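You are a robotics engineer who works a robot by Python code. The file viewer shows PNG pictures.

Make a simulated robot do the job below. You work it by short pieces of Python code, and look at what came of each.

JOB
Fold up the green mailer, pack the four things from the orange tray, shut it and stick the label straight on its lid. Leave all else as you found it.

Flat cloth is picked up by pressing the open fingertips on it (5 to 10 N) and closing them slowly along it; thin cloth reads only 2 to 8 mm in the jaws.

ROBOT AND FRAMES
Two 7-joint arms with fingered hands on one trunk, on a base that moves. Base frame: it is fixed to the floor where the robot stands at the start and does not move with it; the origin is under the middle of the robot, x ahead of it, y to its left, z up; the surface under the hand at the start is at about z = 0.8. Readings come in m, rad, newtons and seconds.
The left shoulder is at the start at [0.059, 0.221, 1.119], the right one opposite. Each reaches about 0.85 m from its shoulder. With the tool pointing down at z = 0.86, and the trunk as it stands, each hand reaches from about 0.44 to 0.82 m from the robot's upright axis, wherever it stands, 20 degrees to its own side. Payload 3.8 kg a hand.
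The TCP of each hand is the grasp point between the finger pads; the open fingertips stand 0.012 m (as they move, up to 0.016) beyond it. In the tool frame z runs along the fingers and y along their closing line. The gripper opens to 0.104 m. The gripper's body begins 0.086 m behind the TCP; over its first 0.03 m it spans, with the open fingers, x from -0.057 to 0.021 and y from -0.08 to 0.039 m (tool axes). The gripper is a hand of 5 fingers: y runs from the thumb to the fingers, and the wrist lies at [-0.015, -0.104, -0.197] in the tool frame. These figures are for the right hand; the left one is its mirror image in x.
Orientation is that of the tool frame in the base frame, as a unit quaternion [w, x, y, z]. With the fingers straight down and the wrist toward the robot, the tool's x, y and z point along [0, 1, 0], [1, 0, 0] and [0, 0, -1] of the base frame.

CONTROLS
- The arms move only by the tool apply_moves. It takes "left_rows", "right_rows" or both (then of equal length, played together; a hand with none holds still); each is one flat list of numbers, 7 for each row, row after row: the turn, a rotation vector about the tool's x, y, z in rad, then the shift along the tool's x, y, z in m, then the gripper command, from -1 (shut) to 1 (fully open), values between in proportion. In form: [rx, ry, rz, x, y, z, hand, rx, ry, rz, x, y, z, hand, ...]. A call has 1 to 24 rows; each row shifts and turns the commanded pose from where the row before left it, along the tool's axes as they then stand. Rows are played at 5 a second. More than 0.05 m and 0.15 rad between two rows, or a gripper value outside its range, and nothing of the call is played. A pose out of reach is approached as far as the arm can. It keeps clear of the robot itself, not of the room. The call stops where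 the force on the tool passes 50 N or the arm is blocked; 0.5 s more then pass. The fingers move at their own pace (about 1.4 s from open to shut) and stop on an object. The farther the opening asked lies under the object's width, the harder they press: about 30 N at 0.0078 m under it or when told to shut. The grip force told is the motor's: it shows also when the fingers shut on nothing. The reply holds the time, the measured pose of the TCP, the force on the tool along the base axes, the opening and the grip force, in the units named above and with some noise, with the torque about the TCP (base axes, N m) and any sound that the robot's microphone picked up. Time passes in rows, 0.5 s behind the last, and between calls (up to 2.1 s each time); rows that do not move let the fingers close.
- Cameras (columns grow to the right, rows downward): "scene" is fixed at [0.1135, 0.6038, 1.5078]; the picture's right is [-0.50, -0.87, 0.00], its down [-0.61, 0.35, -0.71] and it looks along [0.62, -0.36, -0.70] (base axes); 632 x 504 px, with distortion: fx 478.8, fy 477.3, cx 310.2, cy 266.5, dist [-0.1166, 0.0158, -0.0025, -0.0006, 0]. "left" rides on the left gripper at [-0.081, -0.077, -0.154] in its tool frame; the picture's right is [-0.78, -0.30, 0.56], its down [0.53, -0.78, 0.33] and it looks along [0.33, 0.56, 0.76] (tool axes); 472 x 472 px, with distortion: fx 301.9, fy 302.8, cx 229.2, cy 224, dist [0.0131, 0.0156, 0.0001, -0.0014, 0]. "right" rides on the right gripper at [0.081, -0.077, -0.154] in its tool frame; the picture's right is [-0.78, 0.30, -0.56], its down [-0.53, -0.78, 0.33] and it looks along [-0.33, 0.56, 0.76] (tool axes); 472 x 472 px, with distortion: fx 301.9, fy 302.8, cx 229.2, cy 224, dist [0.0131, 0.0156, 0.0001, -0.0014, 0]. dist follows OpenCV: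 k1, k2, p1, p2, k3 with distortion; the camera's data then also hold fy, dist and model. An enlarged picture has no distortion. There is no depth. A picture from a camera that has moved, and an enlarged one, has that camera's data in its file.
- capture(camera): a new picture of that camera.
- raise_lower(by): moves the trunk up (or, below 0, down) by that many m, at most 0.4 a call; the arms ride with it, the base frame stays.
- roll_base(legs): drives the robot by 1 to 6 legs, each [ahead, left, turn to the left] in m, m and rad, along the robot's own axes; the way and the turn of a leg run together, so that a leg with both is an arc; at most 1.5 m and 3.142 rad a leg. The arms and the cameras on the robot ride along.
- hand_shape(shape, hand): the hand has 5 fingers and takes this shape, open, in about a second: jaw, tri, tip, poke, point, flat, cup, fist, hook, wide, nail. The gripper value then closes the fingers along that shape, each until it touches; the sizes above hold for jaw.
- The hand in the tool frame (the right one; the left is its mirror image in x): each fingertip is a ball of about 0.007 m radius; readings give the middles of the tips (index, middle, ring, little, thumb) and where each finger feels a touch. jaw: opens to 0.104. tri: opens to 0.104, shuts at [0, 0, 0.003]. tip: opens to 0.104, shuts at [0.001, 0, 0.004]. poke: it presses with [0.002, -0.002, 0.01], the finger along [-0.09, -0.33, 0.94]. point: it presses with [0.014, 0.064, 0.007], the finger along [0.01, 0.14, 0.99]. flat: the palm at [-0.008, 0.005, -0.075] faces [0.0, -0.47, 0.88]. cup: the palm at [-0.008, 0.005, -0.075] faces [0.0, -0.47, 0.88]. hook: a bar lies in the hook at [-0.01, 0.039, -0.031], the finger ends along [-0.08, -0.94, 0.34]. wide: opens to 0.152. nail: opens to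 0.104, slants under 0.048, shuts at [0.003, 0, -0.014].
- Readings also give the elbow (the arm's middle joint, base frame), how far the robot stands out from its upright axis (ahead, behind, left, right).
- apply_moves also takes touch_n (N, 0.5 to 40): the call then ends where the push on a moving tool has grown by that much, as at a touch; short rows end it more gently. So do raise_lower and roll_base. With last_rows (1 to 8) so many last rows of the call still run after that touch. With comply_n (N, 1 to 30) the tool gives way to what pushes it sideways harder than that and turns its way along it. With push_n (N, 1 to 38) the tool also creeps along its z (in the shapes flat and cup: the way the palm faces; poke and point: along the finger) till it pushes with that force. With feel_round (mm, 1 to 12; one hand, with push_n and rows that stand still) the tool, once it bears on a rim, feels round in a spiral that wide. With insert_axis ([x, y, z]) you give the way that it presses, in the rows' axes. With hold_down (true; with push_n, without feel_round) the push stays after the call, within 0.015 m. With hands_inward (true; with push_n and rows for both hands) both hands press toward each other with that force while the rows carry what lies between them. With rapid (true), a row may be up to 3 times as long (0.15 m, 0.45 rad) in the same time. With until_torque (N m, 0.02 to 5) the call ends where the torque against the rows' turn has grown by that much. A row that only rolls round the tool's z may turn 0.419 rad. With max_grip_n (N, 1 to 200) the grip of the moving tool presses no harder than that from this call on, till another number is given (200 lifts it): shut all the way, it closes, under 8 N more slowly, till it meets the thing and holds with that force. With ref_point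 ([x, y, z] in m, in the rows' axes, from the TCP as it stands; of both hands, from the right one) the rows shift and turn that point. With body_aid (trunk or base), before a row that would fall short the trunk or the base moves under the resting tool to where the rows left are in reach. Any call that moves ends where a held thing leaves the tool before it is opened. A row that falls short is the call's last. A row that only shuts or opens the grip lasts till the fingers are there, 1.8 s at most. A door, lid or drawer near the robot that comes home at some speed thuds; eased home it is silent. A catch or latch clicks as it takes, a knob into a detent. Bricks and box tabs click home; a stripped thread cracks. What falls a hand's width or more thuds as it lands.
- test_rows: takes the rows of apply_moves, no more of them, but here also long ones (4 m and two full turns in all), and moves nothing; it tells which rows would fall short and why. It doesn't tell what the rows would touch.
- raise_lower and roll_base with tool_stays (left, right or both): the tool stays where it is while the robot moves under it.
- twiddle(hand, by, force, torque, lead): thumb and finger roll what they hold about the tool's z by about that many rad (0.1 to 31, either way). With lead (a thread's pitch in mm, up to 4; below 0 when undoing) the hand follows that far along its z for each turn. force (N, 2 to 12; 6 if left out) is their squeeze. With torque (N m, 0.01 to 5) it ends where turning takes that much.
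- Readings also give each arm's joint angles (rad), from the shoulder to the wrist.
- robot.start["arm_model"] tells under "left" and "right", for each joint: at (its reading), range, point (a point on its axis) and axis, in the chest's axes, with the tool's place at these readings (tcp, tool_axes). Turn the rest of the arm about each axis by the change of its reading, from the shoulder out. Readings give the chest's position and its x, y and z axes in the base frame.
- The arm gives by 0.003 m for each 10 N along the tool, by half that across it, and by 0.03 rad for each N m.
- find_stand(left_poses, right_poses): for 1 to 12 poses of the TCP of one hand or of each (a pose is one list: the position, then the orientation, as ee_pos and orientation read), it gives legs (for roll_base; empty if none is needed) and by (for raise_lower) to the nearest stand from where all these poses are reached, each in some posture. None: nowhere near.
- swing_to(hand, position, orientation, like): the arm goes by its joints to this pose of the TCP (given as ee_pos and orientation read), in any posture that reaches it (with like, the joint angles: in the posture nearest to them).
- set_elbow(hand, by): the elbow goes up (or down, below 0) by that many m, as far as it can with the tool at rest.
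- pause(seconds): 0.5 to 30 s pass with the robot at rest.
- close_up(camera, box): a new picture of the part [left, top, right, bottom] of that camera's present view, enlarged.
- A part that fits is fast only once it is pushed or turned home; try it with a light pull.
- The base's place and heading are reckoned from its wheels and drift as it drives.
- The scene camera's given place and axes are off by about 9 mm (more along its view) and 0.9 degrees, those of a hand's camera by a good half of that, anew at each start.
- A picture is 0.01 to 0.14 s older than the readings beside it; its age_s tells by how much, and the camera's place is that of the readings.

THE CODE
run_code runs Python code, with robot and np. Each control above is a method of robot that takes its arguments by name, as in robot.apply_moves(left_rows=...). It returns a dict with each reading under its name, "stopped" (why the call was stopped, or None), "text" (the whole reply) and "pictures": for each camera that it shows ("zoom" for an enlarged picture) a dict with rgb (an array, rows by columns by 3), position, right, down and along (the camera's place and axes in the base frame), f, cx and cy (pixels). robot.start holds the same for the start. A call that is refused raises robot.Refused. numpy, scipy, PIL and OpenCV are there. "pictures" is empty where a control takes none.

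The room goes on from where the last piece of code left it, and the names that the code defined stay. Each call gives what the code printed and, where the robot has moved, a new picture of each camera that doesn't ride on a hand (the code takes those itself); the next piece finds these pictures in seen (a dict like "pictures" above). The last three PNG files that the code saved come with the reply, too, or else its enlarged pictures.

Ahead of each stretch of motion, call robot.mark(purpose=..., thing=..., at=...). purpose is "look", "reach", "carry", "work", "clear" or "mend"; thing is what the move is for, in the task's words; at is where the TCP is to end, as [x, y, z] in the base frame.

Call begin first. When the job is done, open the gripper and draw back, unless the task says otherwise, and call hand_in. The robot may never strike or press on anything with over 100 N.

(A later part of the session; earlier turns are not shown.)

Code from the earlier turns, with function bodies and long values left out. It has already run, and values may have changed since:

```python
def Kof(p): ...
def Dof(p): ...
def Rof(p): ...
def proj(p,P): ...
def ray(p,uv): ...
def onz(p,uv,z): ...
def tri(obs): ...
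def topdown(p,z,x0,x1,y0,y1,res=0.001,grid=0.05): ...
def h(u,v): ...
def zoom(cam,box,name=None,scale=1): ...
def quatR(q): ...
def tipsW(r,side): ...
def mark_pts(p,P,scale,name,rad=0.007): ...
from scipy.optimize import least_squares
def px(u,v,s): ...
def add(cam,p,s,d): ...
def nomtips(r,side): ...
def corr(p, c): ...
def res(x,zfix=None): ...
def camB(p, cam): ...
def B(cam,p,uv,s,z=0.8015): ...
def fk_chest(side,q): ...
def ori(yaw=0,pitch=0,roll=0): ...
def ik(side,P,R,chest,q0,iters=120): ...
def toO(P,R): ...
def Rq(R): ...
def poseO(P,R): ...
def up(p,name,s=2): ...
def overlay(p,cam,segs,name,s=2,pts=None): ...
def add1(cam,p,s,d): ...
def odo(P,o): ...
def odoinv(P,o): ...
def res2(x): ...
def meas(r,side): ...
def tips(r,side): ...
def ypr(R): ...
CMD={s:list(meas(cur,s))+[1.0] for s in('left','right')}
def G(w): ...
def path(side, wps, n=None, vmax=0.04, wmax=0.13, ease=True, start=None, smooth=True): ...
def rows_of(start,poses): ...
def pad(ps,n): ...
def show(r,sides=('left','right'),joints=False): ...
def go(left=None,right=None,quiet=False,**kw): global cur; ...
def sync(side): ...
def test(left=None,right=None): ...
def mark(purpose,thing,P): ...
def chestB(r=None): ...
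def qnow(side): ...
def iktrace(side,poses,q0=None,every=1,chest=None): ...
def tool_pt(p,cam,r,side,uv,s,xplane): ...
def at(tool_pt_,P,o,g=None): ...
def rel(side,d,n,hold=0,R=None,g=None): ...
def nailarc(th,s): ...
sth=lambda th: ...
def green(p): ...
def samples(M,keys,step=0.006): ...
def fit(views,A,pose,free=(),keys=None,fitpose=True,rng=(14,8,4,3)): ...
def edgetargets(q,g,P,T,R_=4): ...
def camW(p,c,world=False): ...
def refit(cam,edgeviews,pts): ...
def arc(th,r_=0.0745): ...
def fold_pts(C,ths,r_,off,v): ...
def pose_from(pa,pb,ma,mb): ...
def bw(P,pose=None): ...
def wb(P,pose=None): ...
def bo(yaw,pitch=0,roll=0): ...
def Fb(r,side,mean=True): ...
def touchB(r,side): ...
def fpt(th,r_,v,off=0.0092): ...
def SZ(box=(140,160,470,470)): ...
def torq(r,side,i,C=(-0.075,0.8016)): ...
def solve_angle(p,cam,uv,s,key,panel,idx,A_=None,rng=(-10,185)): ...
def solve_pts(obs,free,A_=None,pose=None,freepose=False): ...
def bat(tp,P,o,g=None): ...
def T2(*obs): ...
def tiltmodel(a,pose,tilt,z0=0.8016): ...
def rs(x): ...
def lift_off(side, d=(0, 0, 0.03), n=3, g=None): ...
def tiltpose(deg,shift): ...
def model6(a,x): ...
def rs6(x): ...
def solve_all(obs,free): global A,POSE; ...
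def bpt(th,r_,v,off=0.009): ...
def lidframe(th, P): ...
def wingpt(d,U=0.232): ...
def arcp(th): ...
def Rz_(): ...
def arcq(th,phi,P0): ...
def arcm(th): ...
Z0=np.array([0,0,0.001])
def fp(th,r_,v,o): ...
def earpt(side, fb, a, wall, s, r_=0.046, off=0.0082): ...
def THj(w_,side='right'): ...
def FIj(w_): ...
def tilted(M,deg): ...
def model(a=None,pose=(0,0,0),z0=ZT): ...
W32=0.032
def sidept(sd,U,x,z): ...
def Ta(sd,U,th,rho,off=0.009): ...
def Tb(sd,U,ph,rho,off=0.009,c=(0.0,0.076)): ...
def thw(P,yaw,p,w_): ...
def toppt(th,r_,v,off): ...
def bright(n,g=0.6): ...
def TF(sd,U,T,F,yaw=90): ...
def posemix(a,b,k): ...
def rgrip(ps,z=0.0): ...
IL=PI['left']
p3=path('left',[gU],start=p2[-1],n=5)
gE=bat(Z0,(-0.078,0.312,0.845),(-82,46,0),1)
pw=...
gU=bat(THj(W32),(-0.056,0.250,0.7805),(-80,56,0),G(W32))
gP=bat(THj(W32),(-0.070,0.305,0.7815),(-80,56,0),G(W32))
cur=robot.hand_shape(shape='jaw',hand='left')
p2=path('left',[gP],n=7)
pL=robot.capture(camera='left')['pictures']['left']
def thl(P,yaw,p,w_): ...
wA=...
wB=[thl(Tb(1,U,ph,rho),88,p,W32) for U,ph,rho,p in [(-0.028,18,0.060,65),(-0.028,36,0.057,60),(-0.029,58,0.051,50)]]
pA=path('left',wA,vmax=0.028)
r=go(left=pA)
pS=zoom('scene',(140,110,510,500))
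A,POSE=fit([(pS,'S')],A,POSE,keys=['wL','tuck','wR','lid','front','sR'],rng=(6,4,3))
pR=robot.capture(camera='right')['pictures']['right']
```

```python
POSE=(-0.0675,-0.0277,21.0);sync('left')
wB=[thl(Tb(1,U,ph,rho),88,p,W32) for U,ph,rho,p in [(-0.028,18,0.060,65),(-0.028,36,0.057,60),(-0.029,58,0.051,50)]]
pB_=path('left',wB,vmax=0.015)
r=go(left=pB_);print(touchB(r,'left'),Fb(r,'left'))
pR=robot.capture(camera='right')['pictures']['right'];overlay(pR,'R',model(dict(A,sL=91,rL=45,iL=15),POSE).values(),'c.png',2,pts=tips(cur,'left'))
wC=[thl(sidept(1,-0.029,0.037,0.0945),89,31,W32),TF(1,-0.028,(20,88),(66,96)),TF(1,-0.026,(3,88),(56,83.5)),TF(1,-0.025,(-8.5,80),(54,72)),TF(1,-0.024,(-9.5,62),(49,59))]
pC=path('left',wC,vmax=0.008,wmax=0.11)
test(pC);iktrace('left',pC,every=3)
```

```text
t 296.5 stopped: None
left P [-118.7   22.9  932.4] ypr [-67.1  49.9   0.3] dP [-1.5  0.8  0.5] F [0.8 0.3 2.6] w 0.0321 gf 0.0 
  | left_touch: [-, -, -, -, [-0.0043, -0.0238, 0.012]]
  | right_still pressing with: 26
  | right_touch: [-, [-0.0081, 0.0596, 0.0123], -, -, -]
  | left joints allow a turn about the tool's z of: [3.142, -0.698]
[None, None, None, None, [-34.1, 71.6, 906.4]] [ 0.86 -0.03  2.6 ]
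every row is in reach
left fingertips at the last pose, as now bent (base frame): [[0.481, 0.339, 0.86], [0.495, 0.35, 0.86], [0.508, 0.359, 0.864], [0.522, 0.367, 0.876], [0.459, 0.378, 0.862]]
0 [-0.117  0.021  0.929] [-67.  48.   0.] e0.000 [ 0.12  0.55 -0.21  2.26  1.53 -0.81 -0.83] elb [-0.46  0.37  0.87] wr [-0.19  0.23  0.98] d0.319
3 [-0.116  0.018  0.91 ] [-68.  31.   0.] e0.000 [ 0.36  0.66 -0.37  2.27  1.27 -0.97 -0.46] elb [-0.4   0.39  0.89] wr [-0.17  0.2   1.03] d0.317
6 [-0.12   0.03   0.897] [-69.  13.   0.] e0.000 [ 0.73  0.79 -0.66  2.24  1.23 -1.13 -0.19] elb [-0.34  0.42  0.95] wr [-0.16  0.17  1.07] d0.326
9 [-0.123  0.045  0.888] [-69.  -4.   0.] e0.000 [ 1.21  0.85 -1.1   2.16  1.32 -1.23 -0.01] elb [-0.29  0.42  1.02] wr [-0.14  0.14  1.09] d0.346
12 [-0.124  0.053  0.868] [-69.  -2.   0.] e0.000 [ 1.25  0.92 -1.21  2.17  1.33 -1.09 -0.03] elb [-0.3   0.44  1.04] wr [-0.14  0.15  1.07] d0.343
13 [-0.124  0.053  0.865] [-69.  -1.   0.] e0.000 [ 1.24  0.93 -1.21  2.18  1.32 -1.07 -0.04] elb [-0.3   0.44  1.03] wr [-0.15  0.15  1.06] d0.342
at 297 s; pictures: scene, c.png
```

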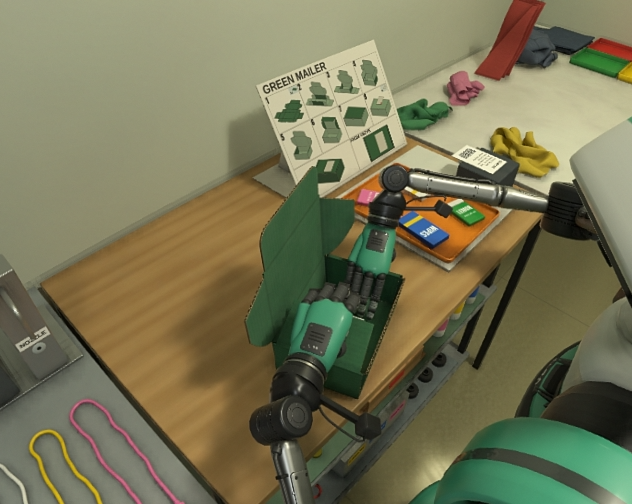

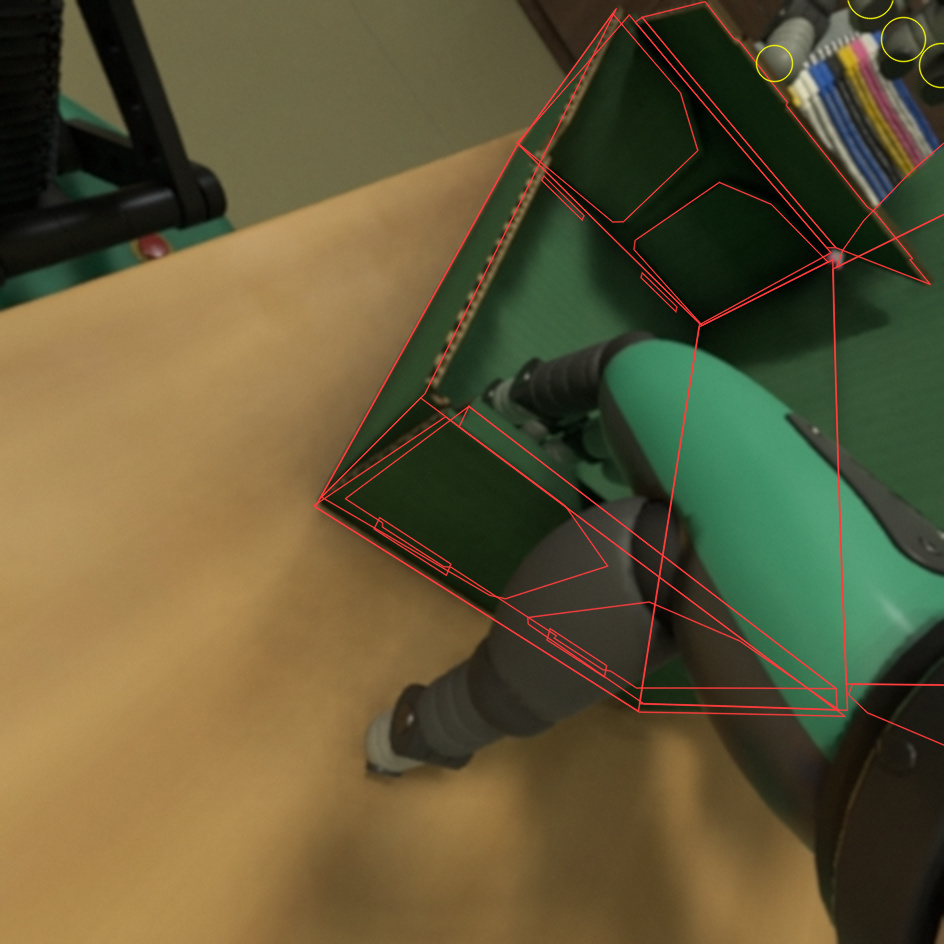

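```python
mark('work','green mailer: left inner wall',TF(1,-0.024,(-9,19),(14,18))[0])
r=go(left=pC,max_grip_n=25);print(touchB(r,'left'),Fb(r,'left'));print(np.round([wb(t)*1000 for t in tips(cur,'left')]))
pR=robot.capture(camera='right')['pictures']['right'];overlay(pR,'R',model(dict(A,sL=90,rL=85,iL=38),POSE).values(),'c.png',2,pts=tips(cur,'left'))
if r['stopped'] is None and np.linalg.norm(Fb(r,'left'))<12:
    wD=[TF(1,-0.024,(-9,49),(39,46)),TF(1,-0.024,(-9,37),(29,35)),TF(1,-0.024,(-9,26),(24,24)),TF(1,-0.024,(-9,19),(21,17.5))]
    pD=path('left',wD,vmax=0.006,wmax=0.10)
    r=go(left=pD+[pD[-1]],max_grip_n=30)
    print(touchB(r,'left'),Fb(r,'left'));print(np.round([wb(t)*1000 for t in tips(cur,'left')]))
pR=robot.capture(camera='right')['pictures']['right'];overlay(pR,'R',[],'b.png',2);bright('b.png')
p1=zoom('scene',(260,260,420,420),'a.png',2);bright('a.png')
```

```text
t 299.8 stopped: None
left P [-127.8   59.8  878.3] ypr [-68.6  -3.    0.7] dP [-3.5  6.5 13.4] F [-6.   8.6 30.3] w 0.0377 gf 0.2 
  | left_touch: [-, -, -, -, [-0.0006, -0.0343, 0.0108]]
  | right_still pressing with: 26
  | right_touch: [-, [-0.0075, 0.0582, 0.0108], -, -, -]
  | left joints allow a turn about the tool's z of: [3.142, -1.396]
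[None, None, None, None, [-25.7, 138.1, 869.3]] [-2.52 10.16 30.3 ]
[[-31.  87. 875.]
 [-14.  81. 874.]
 [  2.  74. 877.]
 [ 17.  71. 889.]
 [-26. 135. 878.]]
at 301 s; pictures: scene, c.png, b.png, a.png
```

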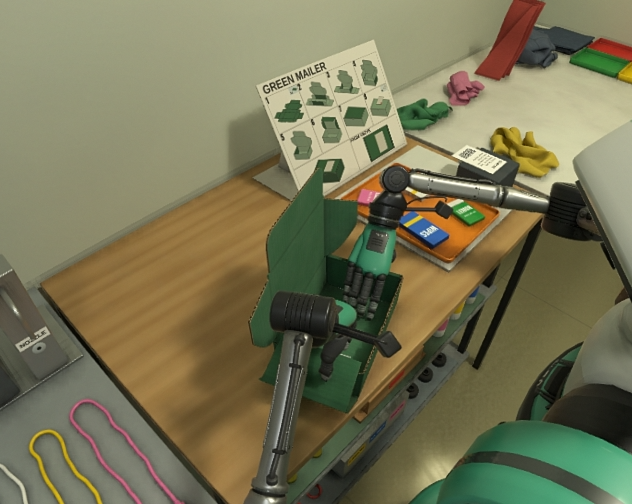

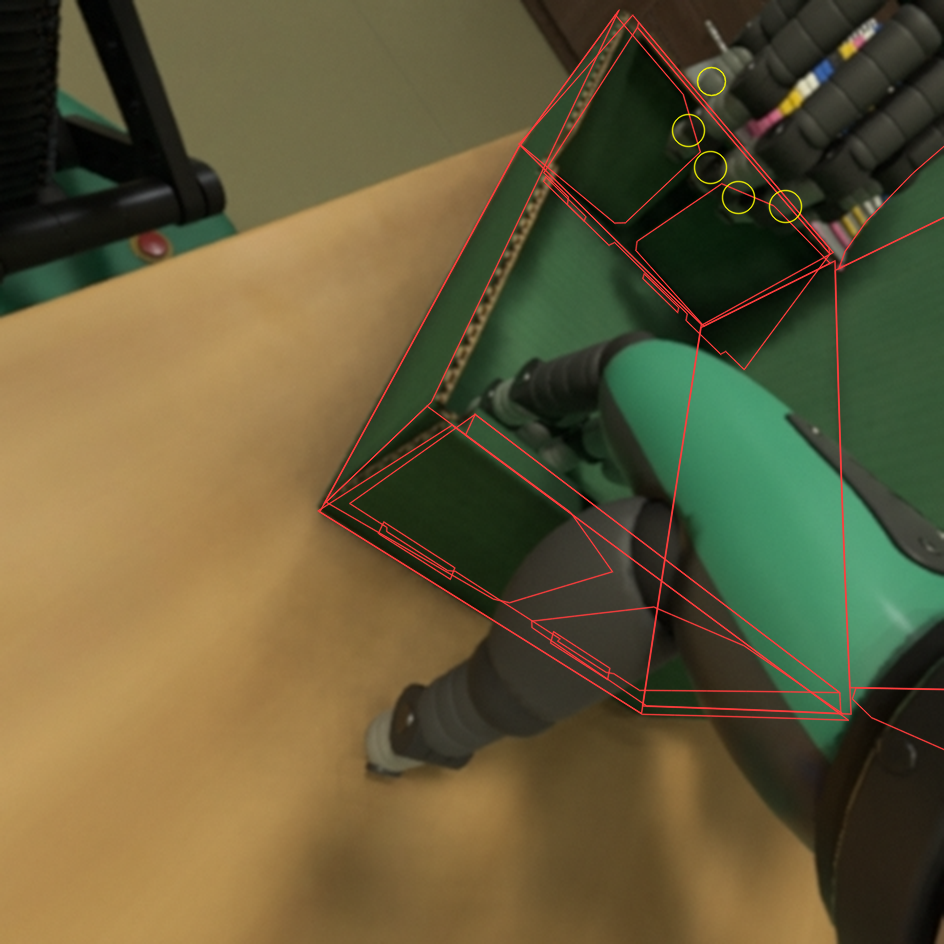

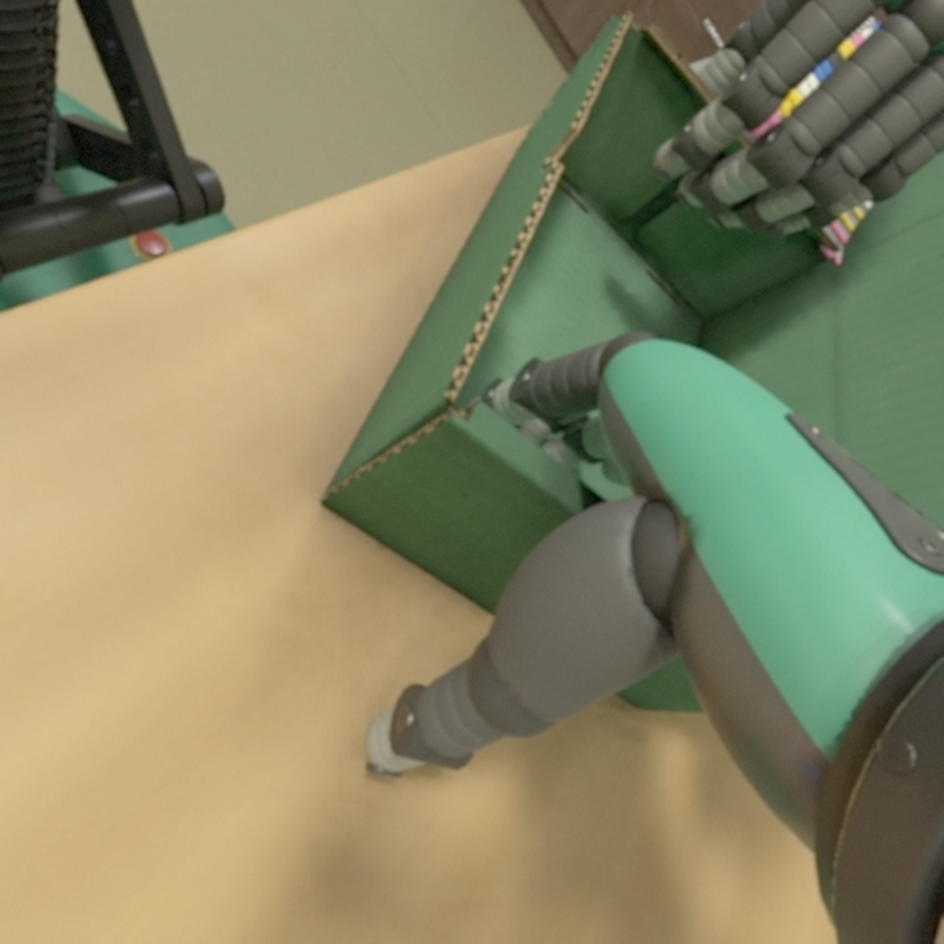

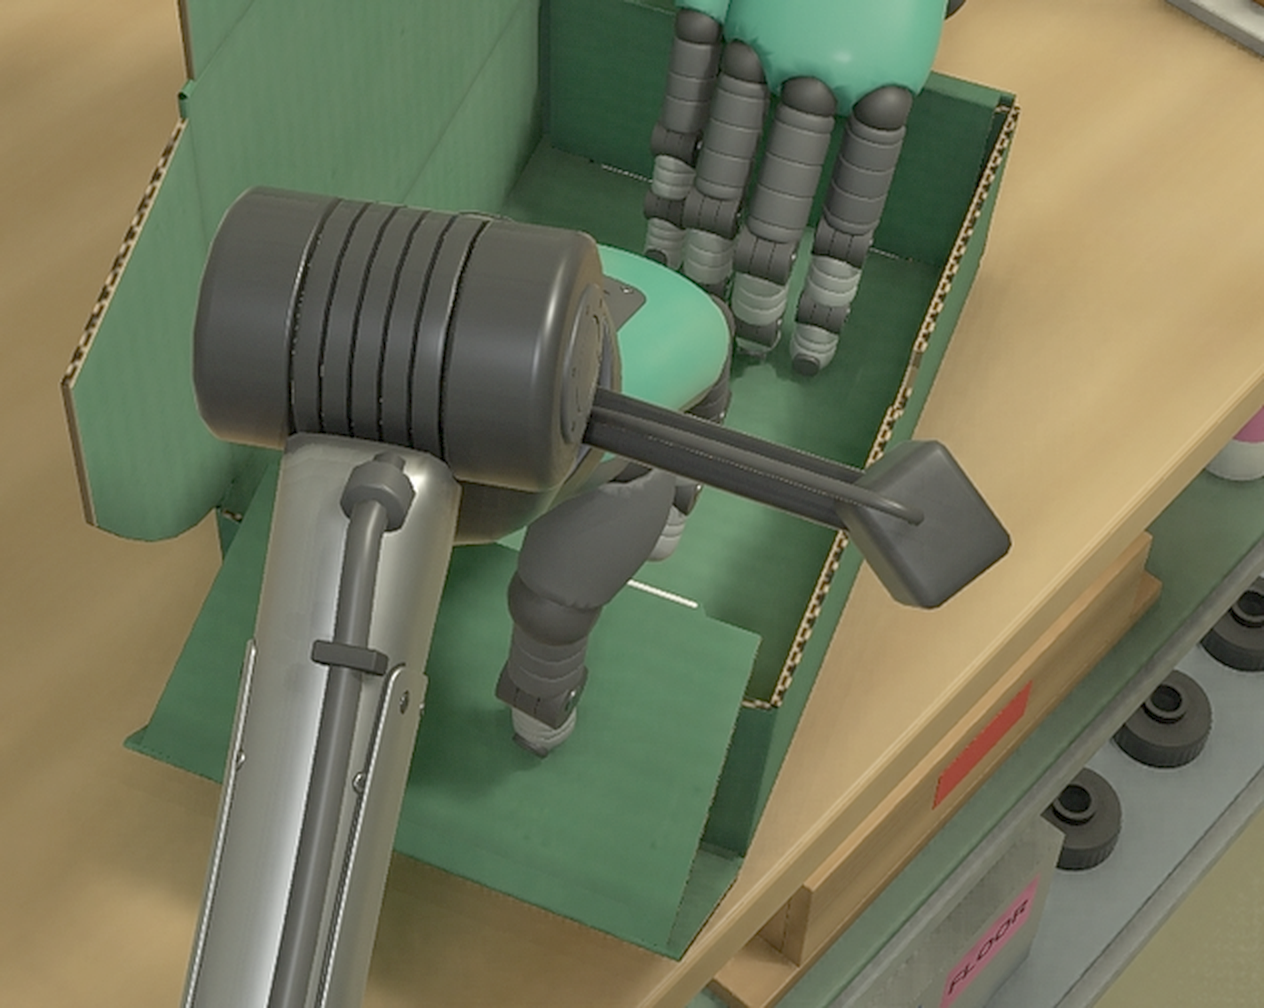

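```python
s=2
A=dict(A,sL=45,rL=85,iL=35)
ob=[(p1,'S',s,'iL',1,(760,633)),(p1,'S',s,'sL',1,(685,958)),(p1,'S',s,'sL',2,(125,743))]
def rs(x):
    a=dict(A,sL=x[0],rL=x[1],iL=x[2]);M=model(a,POSE,0.8012)
    return np.r_[np.concatenate([proj(camB(p,c),M[k][i])[0]-px(*uv,s) for p,c,s,k,i,uv in ob]),0.05*(x[1]-85)]
s_=least_squares(rs,[45,85,35]);print(s_.x,s_.fun)
A.update(sL=s_.x[0],rL=s_.x[1],iL=s_.x[2]);M=model(A,POSE,0.8012)
for k,i in(('sL',1),('rL',1),('iL',1),('iL',3)):
    b=wb(M[k][i]);print(k,i,round((0.1163-b[1])*1000,1),round((b[2]-0.8012)*1000,1))
overlay(p1,'S',[M[k] for k in('sL','rL','iL','eFL','eBL')],'a.png',2);bright('a.png')
pL=robot.capture(camera='left')['pictures']['left'];overlay(pL,'L',M.values(),'b.png',2,pts=tips(cur,'left'));bright('b.png')
print(cur['left_fingertips'],cur['left_torque'])
```

```text
[ 41.23724346 105.83581872   8.38640974] [-2.51811557  0.8686026  -3.41129114 -2.43249231 -1.35942333 -0.44855269
  1.04179094]
sL 1 -57.2 50.1
rL 1 -51.9 53.5
iL 1 14.3 83.7
iL 3 16.7 84.8
[[-0.0059, 0.0163, 0.0023], [0.0112, 0.0225, 0.0031], [0.027, 0.0297, -0.0003], [0.042, 0.0315, -0.0118], [-0.0013, -0.0319, 0.0018]] [0.85, 0.76, 0.08]
at 301 s; pictures: a.png, b.png
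```

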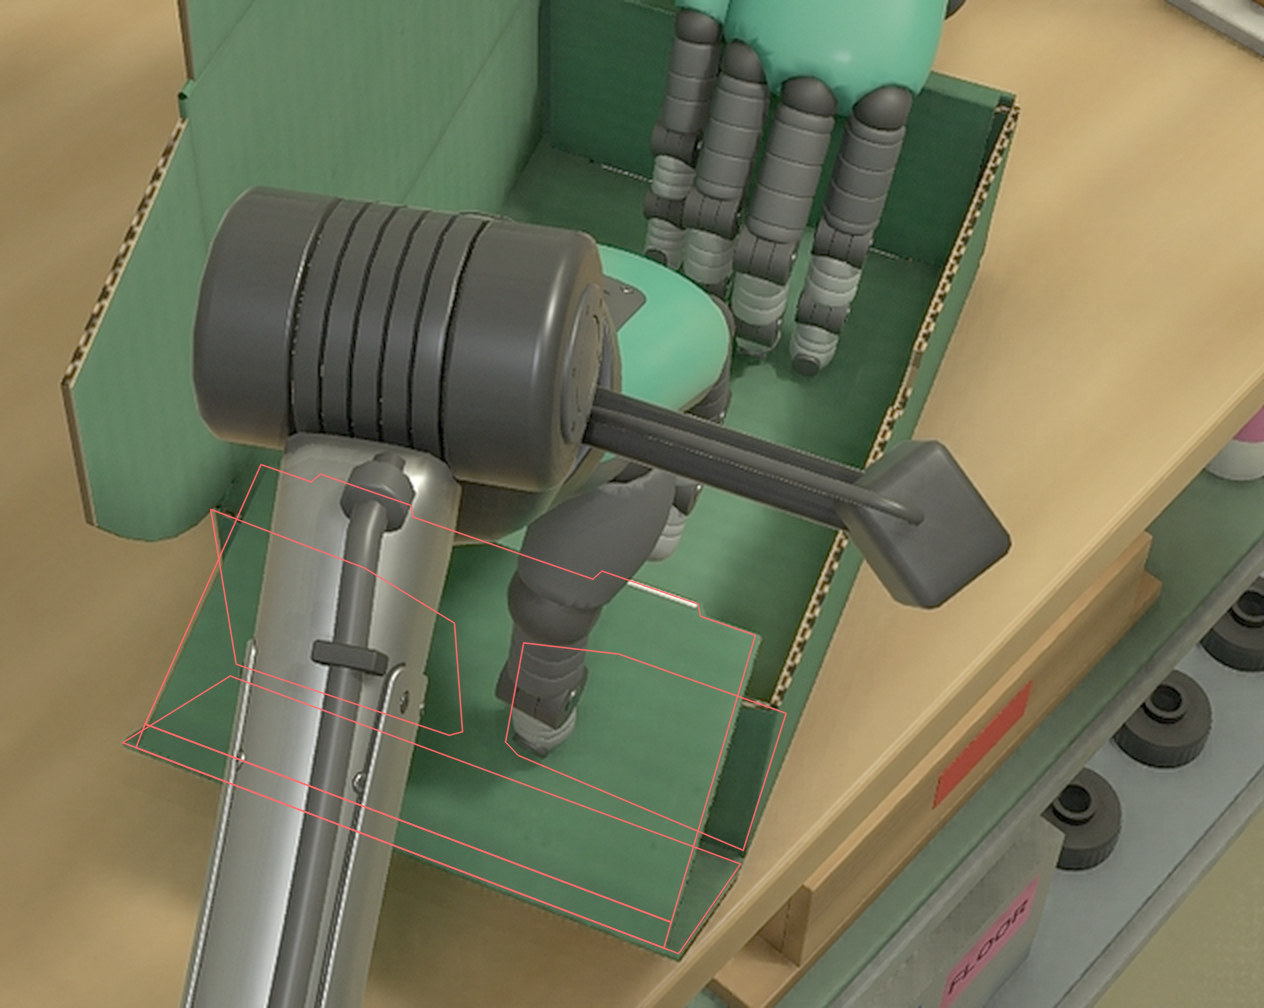

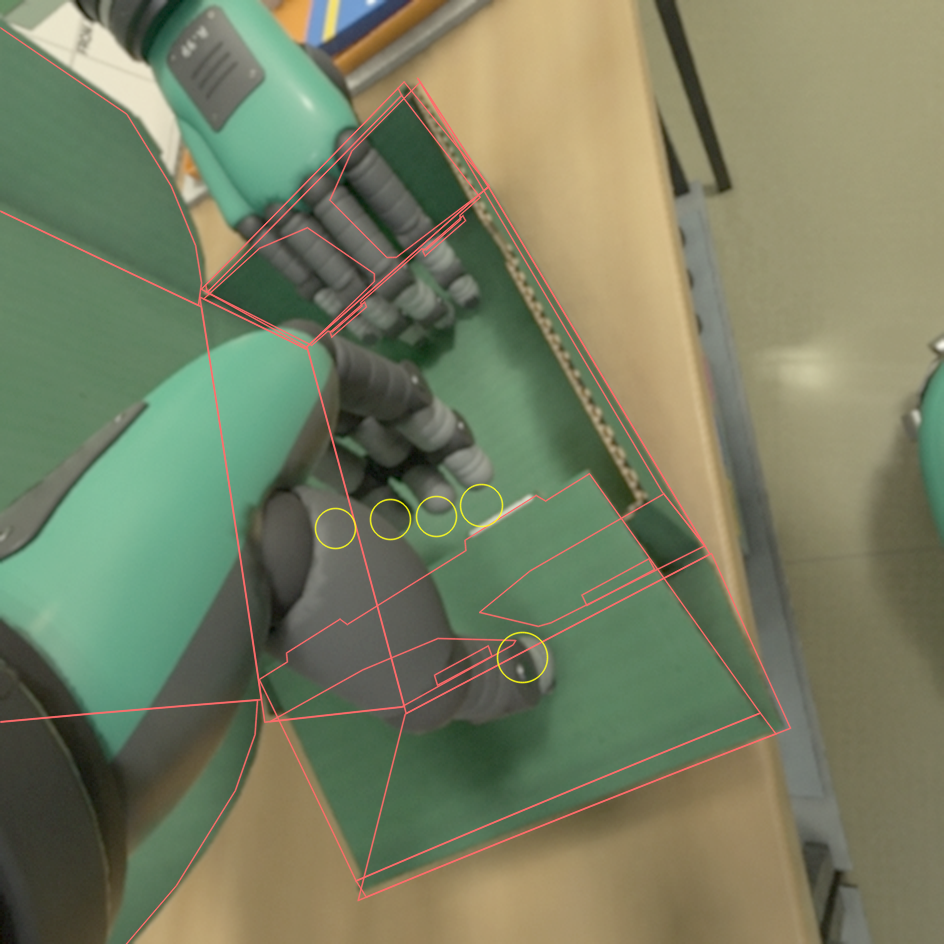

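```python
U_=-0.026
wM=[TF(1,U_,(-19,81),(33,88)),TF(1,U_,(-29,88),(9,121)),TF(1,U_,(-42,92),(-24,135.5)),TF(1,U_,(-52,77),(-31,119)),TF(1,U_,(-74,54),(-37,100)),TF(1,U_,(-63,36),(-32,97))]
for p in wM: print(np.round(wb(p[0])*1000),np.round(ypr(p[1])),round(p[2],2))
pM=path('left',wM,vmax=0.016,wmax=0.13)
wN=[TF(1,U_,(-45,47),(-9.5,102)),TF(1,U_,(-30,57),(17,101)),TF(1,U_,(-18,62),(39,93)),TF(1,U_,(-9,63),(53,80.5)),TF(1,U_,(-9,57),(49,59))]
pN=path('left',wN,vmax=0.012,wmax=0.12,start=pM[-1])
print(len(pM),len(pN));test(pM+pN);iktrace('left',pM+pN,every=3)
```

```text
[-26. 109. 889.] [-69.   9.   0.] -0.28
[-26. 128. 908.] [-69.  43.   0.] -0.32
[-26. 152. 917.] [-69.  69.   0.] -0.38
[-26. 161. 901.] [-69.  65.   0.] -0.39
[-26. 174. 881.] [-69.  53.   0.] -0.15
[-26. 167. 870.] [-69.  64.   0.] 0.03
17 12
every row is in reach
left fingertips at the last pose, as now bent (base frame): [[0.484, 0.333, 0.86], [0.497, 0.344, 0.86], [0.51, 0.353, 0.864], [0.524, 0.362, 0.876], [0.448, 0.389, 0.857]]
0 [-0.126  0.056  0.871] [-69.   1.   0.] e0.000 [ 0.86  0.81 -0.8   2.18  1.21 -1.27 -0.14] elb [-0.33  0.42  0.97] wr [-0.15  0.16  1.07] d0.340
3 [-0.133  0.07   0.896] [-69.  18.  -0.] e0.000 [ 0.69  1.09 -0.69  2.29  1.46 -0.83 -0.33] elb [-0.39  0.48  1.  ] wr [-0.18  0.23  1.05] d0.311
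6 [-0.137  0.08   0.907] [-69.  39.   0.] e0.000 [ 0.09  0.94 -0.18  2.28  1.8  -0.71 -0.89] elb [-0.47  0.46  0.94] wr [-0.2   0.28  0.99] d0.314
9 [-0.143  0.096  0.915] [-69.  59.   0.] e0.000 [-0.11  0.28  0.15  2.17  1.87 -1.16 -1.25] elb [-0.53  0.31  0.84] wr [-0.21  0.31  0.93] d0.344
12 [-0.15   0.116  0.897] [-69.  63.   0.] e0.000 [-0.14  0.22  0.22  2.09  1.95 -1.26 -1.36] elb [-0.54  0.29  0.84] wr [-0.22  0.33  0.89] d0.363
15 [-0.153  0.122  0.872] [-69.  62.  -0.] e0.000 [-0.16  0.22  0.22  2.04  1.96 -1.28 -1.43] elb [-0.54  0.3   0.84] wr [-0.22  0.34  0.87] d0.376
18 [-0.147  0.107  0.875] [-69.  61.   0.] e0.000 [-0.14  0.23  0.18  2.06  1.91 -1.24 -1.4 ] elb [-0.54  0.29  0.84] wr [-0.21  0.32  0.88] d0.371
21 [-0.136  0.079  0.883] [-69.  44.   0.] e0.000 [-0.04  0.44  0.01  2.21  1.62 -1.07 -1.03] elb [-0.51  0.35  0.86] wr [-0.2   0.28  0.95] d0.333
24 [-0.128  0.056  0.88 ] [-69.  24.   0.] e0.000 [ 0.29  0.7  -0.3   2.26  1.31 -1.06 -0.53] elb [-0.42  0.41  0.9 ] wr [-0.18  0.23  1.02] d0.320
27 [-0.126  0.052  0.866] [-69.   6.   0.] e0.000 [ 0.76  0.83 -0.74  2.2   1.21 -1.17 -0.19] elb [-0.34  0.43  0.96] wr [-0.16  0.17  1.05] d0.335
28 [-0.126  0.053  0.862] [-69.   3.   0.] e0.000 [ 0.86  0.85 -0.85  2.19  1.22 -1.16 -0.15] elb [-0.33  0.43  0.97] wr [-0.15  0.17  1.05] d0.338
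at 301 s; pictures: scene
```

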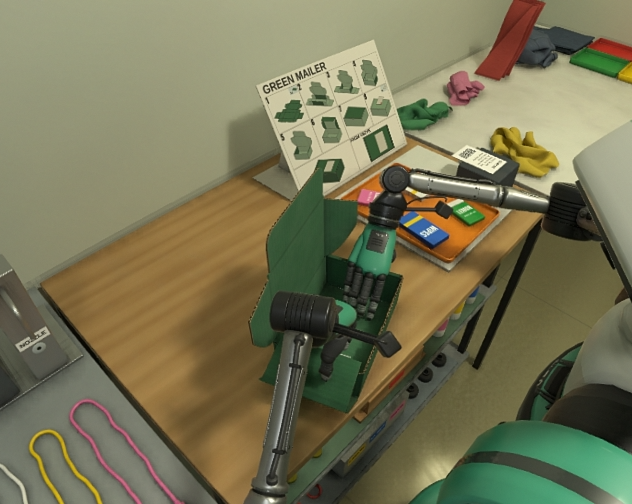

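```python
mark('mend','green mailer: left side wall',wM[-1][0])
r=go(left=pM+[pM[-1]],max_grip_n=12);print(touchB(r,'left'),Fb(r,'left'));print(np.round([wb(t)*1000 for t in tips(cur,'left')]))
A=dict(A,sL=43,rL=60,iL=8,front=88,back=88)
p1=zoom('scene',(220,260,420,460));overlay(p1,'S',model(A,POSE).values(),'a.png',2);bright('a.png')
pL=robot.capture(camera='left')['pictures']['left'];overlay(pL,'L',model(A,POSE).values(),'b.png',2,pts=tips(cur,'left'));bright('b.png')
```

```text
t 305.2 stopped: None
left P [-152.9  118.4  869.2] ypr [-68.8  64.5   0.1] dP [-1.5  0.  -0.4] F [-0.5  0.4  0.1] w 0.0538 gf 0.0 
  | left_touch: [-, [0.0071, 0.034, 0.0123], -, -, -]
  | right_still pressing with: 26
  | right_touch: [-, [-0.0082, 0.0601, 0.0105], -, -, -]
  | left joints allow a turn about the tool's z of: [2.269, -1.047]
[None, [-20.2, 141.3, 894.6], None, None, None] [-0.35  0.53  0.1 ]
[[-33. 148. 899.]
 [-15. 149. 898.]
 [ -0. 152. 901.]
 [ 15. 162. 907.]
 [-26. 179. 837.]]
at 305 s; pictures: scene, a.png, b.png
```

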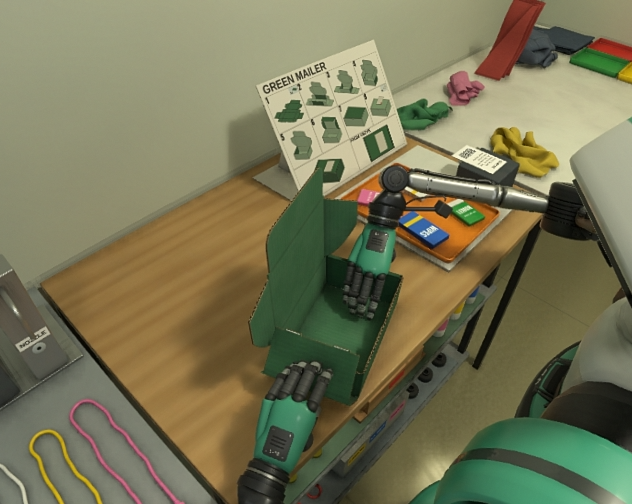

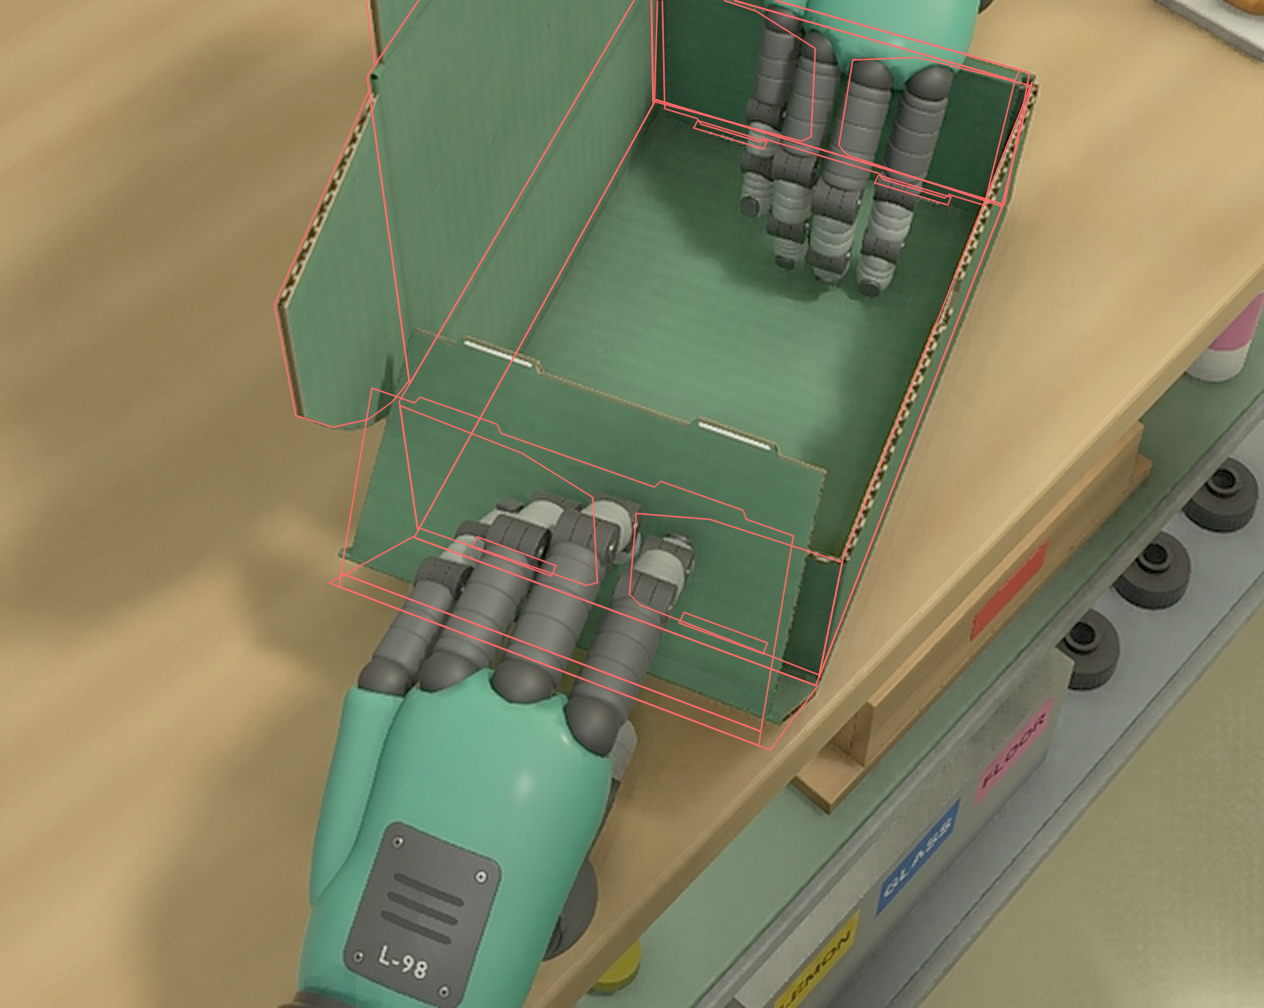

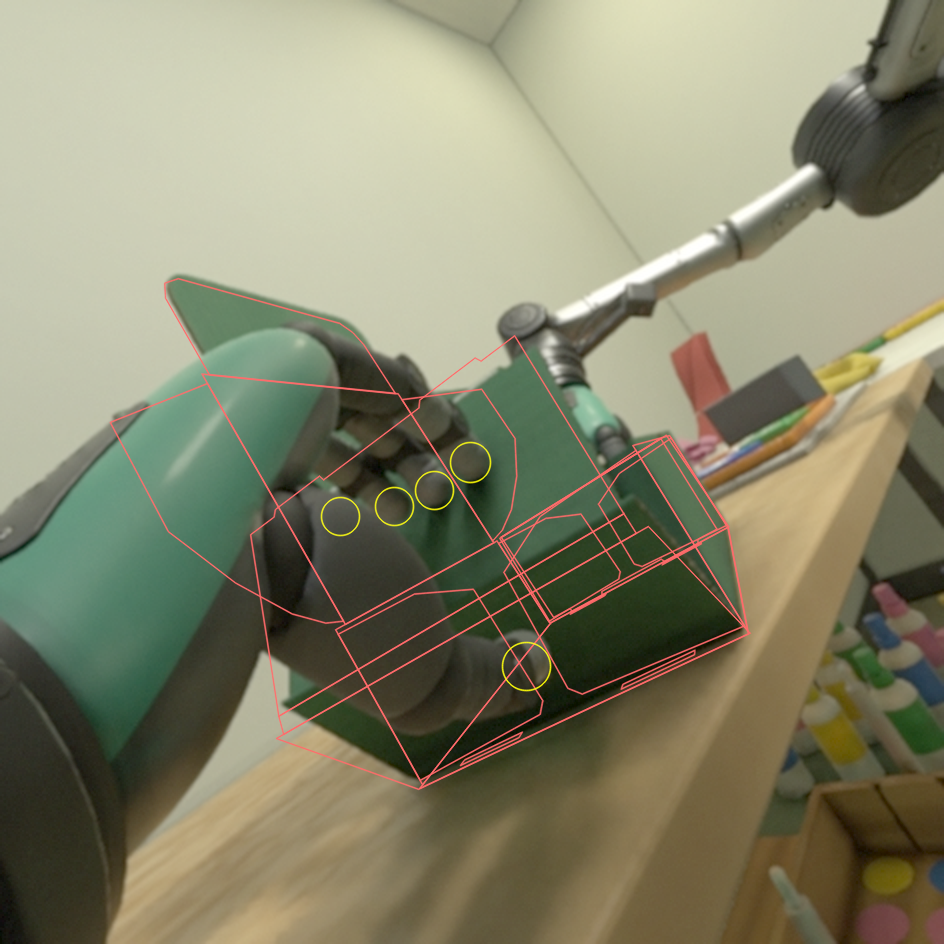

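```python
sync('left')
pN=path('left',wN,vmax=0.011,wmax=0.11)
mark('work','green mailer: left inner wall',TF(1,U_,(-9,19),(14,18))[0])
r=go(left=pN+[pN[-1]],max_grip_n=20);print(touchB(r,'left'),Fb(r,'left'));print(np.round([wb(t)*1000 for t in tips(cur,'left')]))
A=dict(A,sL=90,rL=90,iL=32)
p1=zoom('scene',(240,260,420,440));overlay(p1,'S',[model(A,POSE)[k] for k in('sL','iL','rL')],'a.png',2);bright('a.png')
pL=robot.capture(camera='left')['pictures']['left'];overlay(pL,'L',[model(A,POSE)[k] for k in('sL','iL','rL')],'b.png',2,pts=tips(cur,'left'));bright('b.png')
```

```text
t 308.5 stopped: None
left P [-124.8   52.9  863.6] ypr [-68.9   3.2   0.2] dP [1.4 0.3 1.1] F [-0.7  2.5  4.4] w 0.0382 gf 2.3 
  | left_touch: [[-0.0058, 0.0211, 0.0097], [0.0118, 0.0249, 0.0123], -, -, [0.0002, -0.0215, 0.0031]]
  | right_still pressing with: 26
  | right_touch: [-, [-0.0075, 0.06, 0.0125], -, -, -]
  | left joints allow a turn about the tool's z of: [3.142, -1.396]
[[-30.3, 74.1, 855.1], [-12.7, 70.2, 852.8], None, None, [-24.4, 117.0, 859.3]] [0.24 2.6  4.4 ]
[[-30.  71. 860.]
 [-14.  68. 861.]
 [  2.  74. 864.]
 [ 17.  71. 877.]
 [-25. 123. 859.]]
at 308 s; pictures: scene, a.png, b.png
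```

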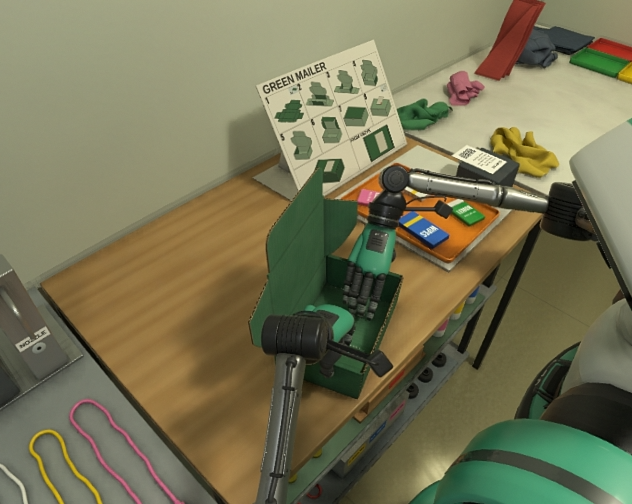

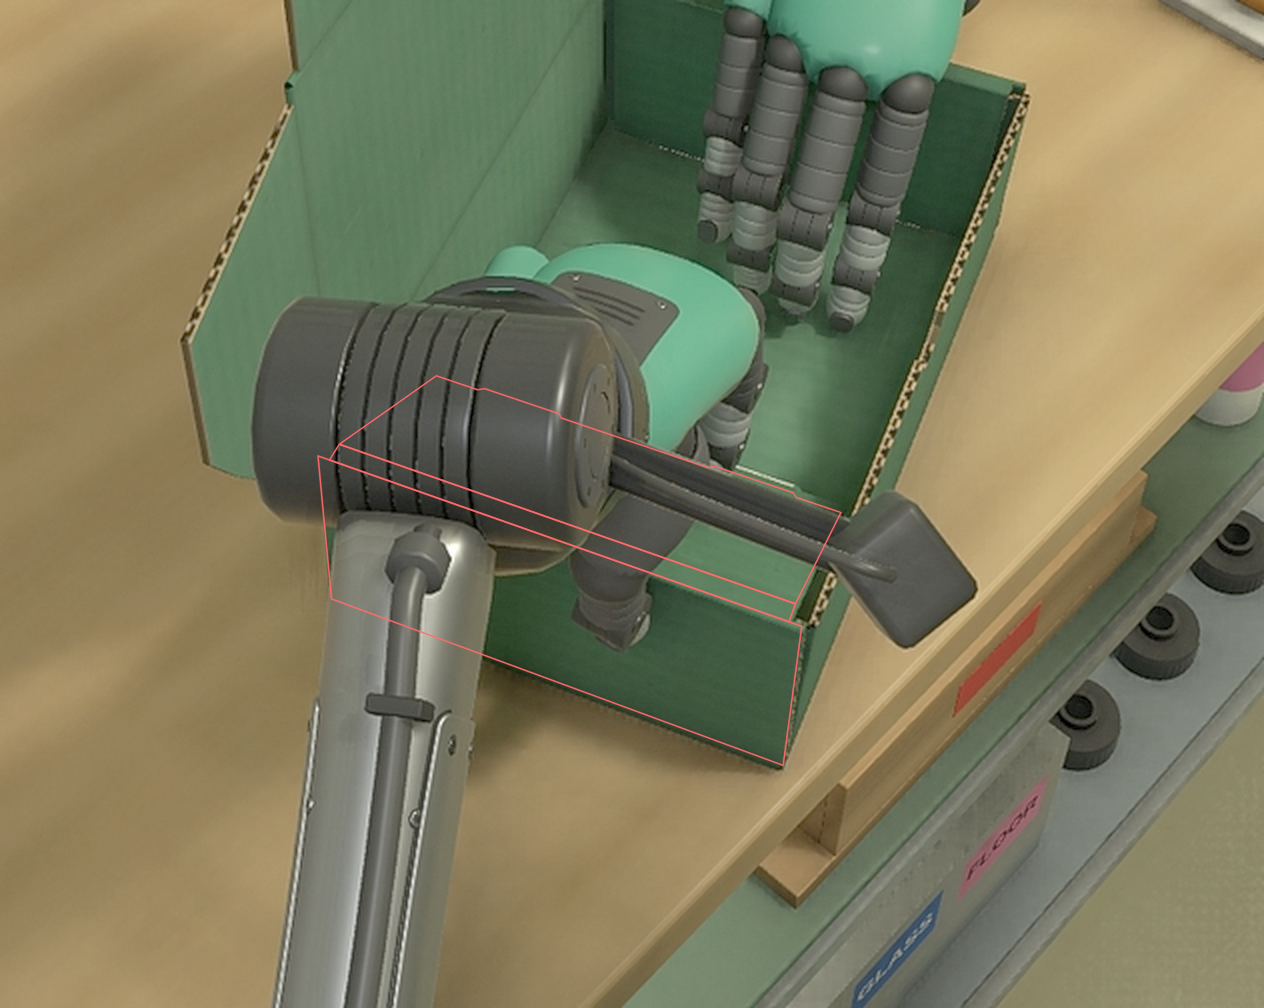

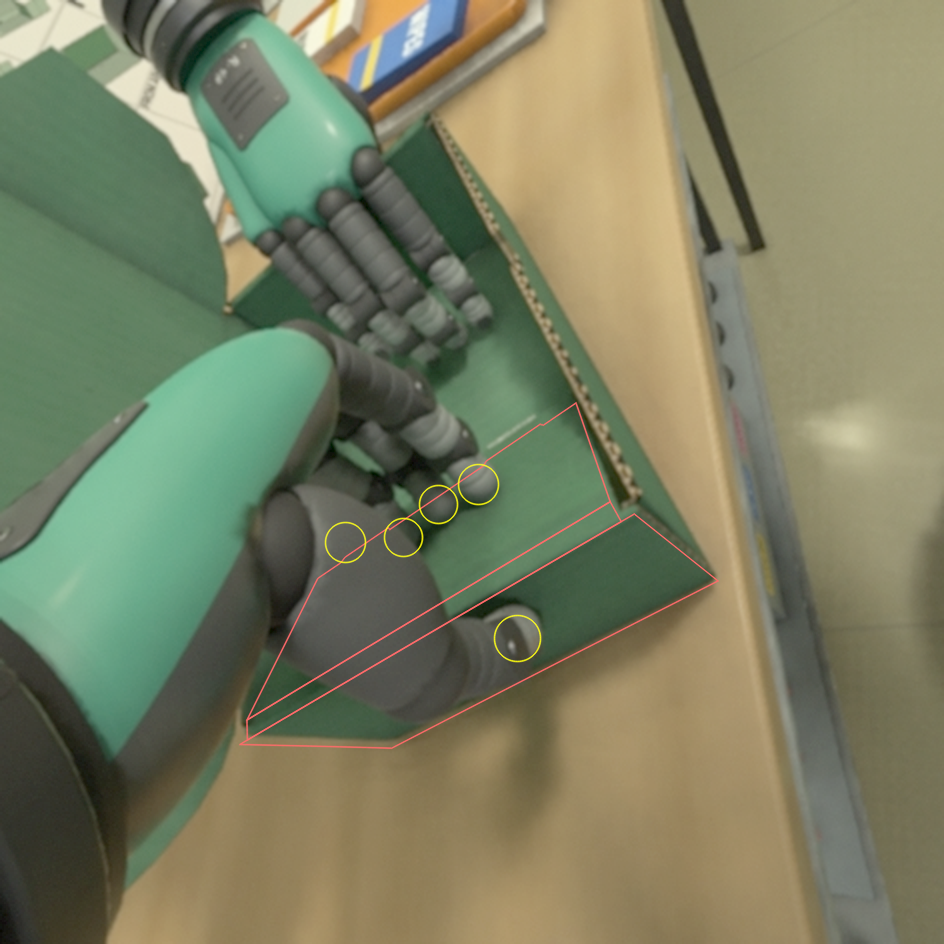

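```python
wD=[TF(1,U_,(-9,48),(39,46)),TF(1,U_,(-9,37),(29,35)),TF(1,U_,(-9,26),(25,24)),TF(1,U_,(-9,18.5),(23,17))]
pD=path('left',wD,vmax=0.006,wmax=0.10)
r=go(left=pD+[pD[-1]],max_grip_n=30)
print(touchB(r,'left'),Fb(r,'left'));print(np.round([wb(t)*1000 for t in tips(cur,'left')]))
pR=robot.capture(camera='right')['pictures']['right'];overlay(pR,'R',[],'b.png',2);bright('b.png')
p1=zoom('right',(250,0,440,190),'a.png',2);bright('a.png',0.5)
```

```text
t 311.2 stopped: None
left P [-128.4   63.6  832.4] ypr [-68.9   0.5   0.4] dP [ 2.3 -0.9 10.2] F [-0.2 -0.7 21.4] w 0.027 gf 19.0 
  | left_touch: [[-0.0056, 0.0145, 0.0042], [0.0112, 0.0155, 0.0037], [0.0266, 0.0135, 0.0017], -, [0.0006, -0.0114, 0.0018]]
  | right_still pressing with: 26
  | right_touch: [-, [-0.0077, 0.0599, 0.0111], -, -, -]
  | left joints allow a turn about the tool's z of: [3.142, -1.571]
[[-29.7, 92.5, 828.3], [-12.9, 91.6, 828.9], [2.5, 93.6, 831.0], None, [-23.6, 118.5, 830.5]] [-0.43 -0.55 21.4 ]
[[-30.  89. 830.]
 [-13.  88. 829.]
 [  3.  87. 833.]
 [ 18.  89. 844.]
 [-24. 124. 830.]]
at 312 s; pictures: scene, b.png, a.png
```

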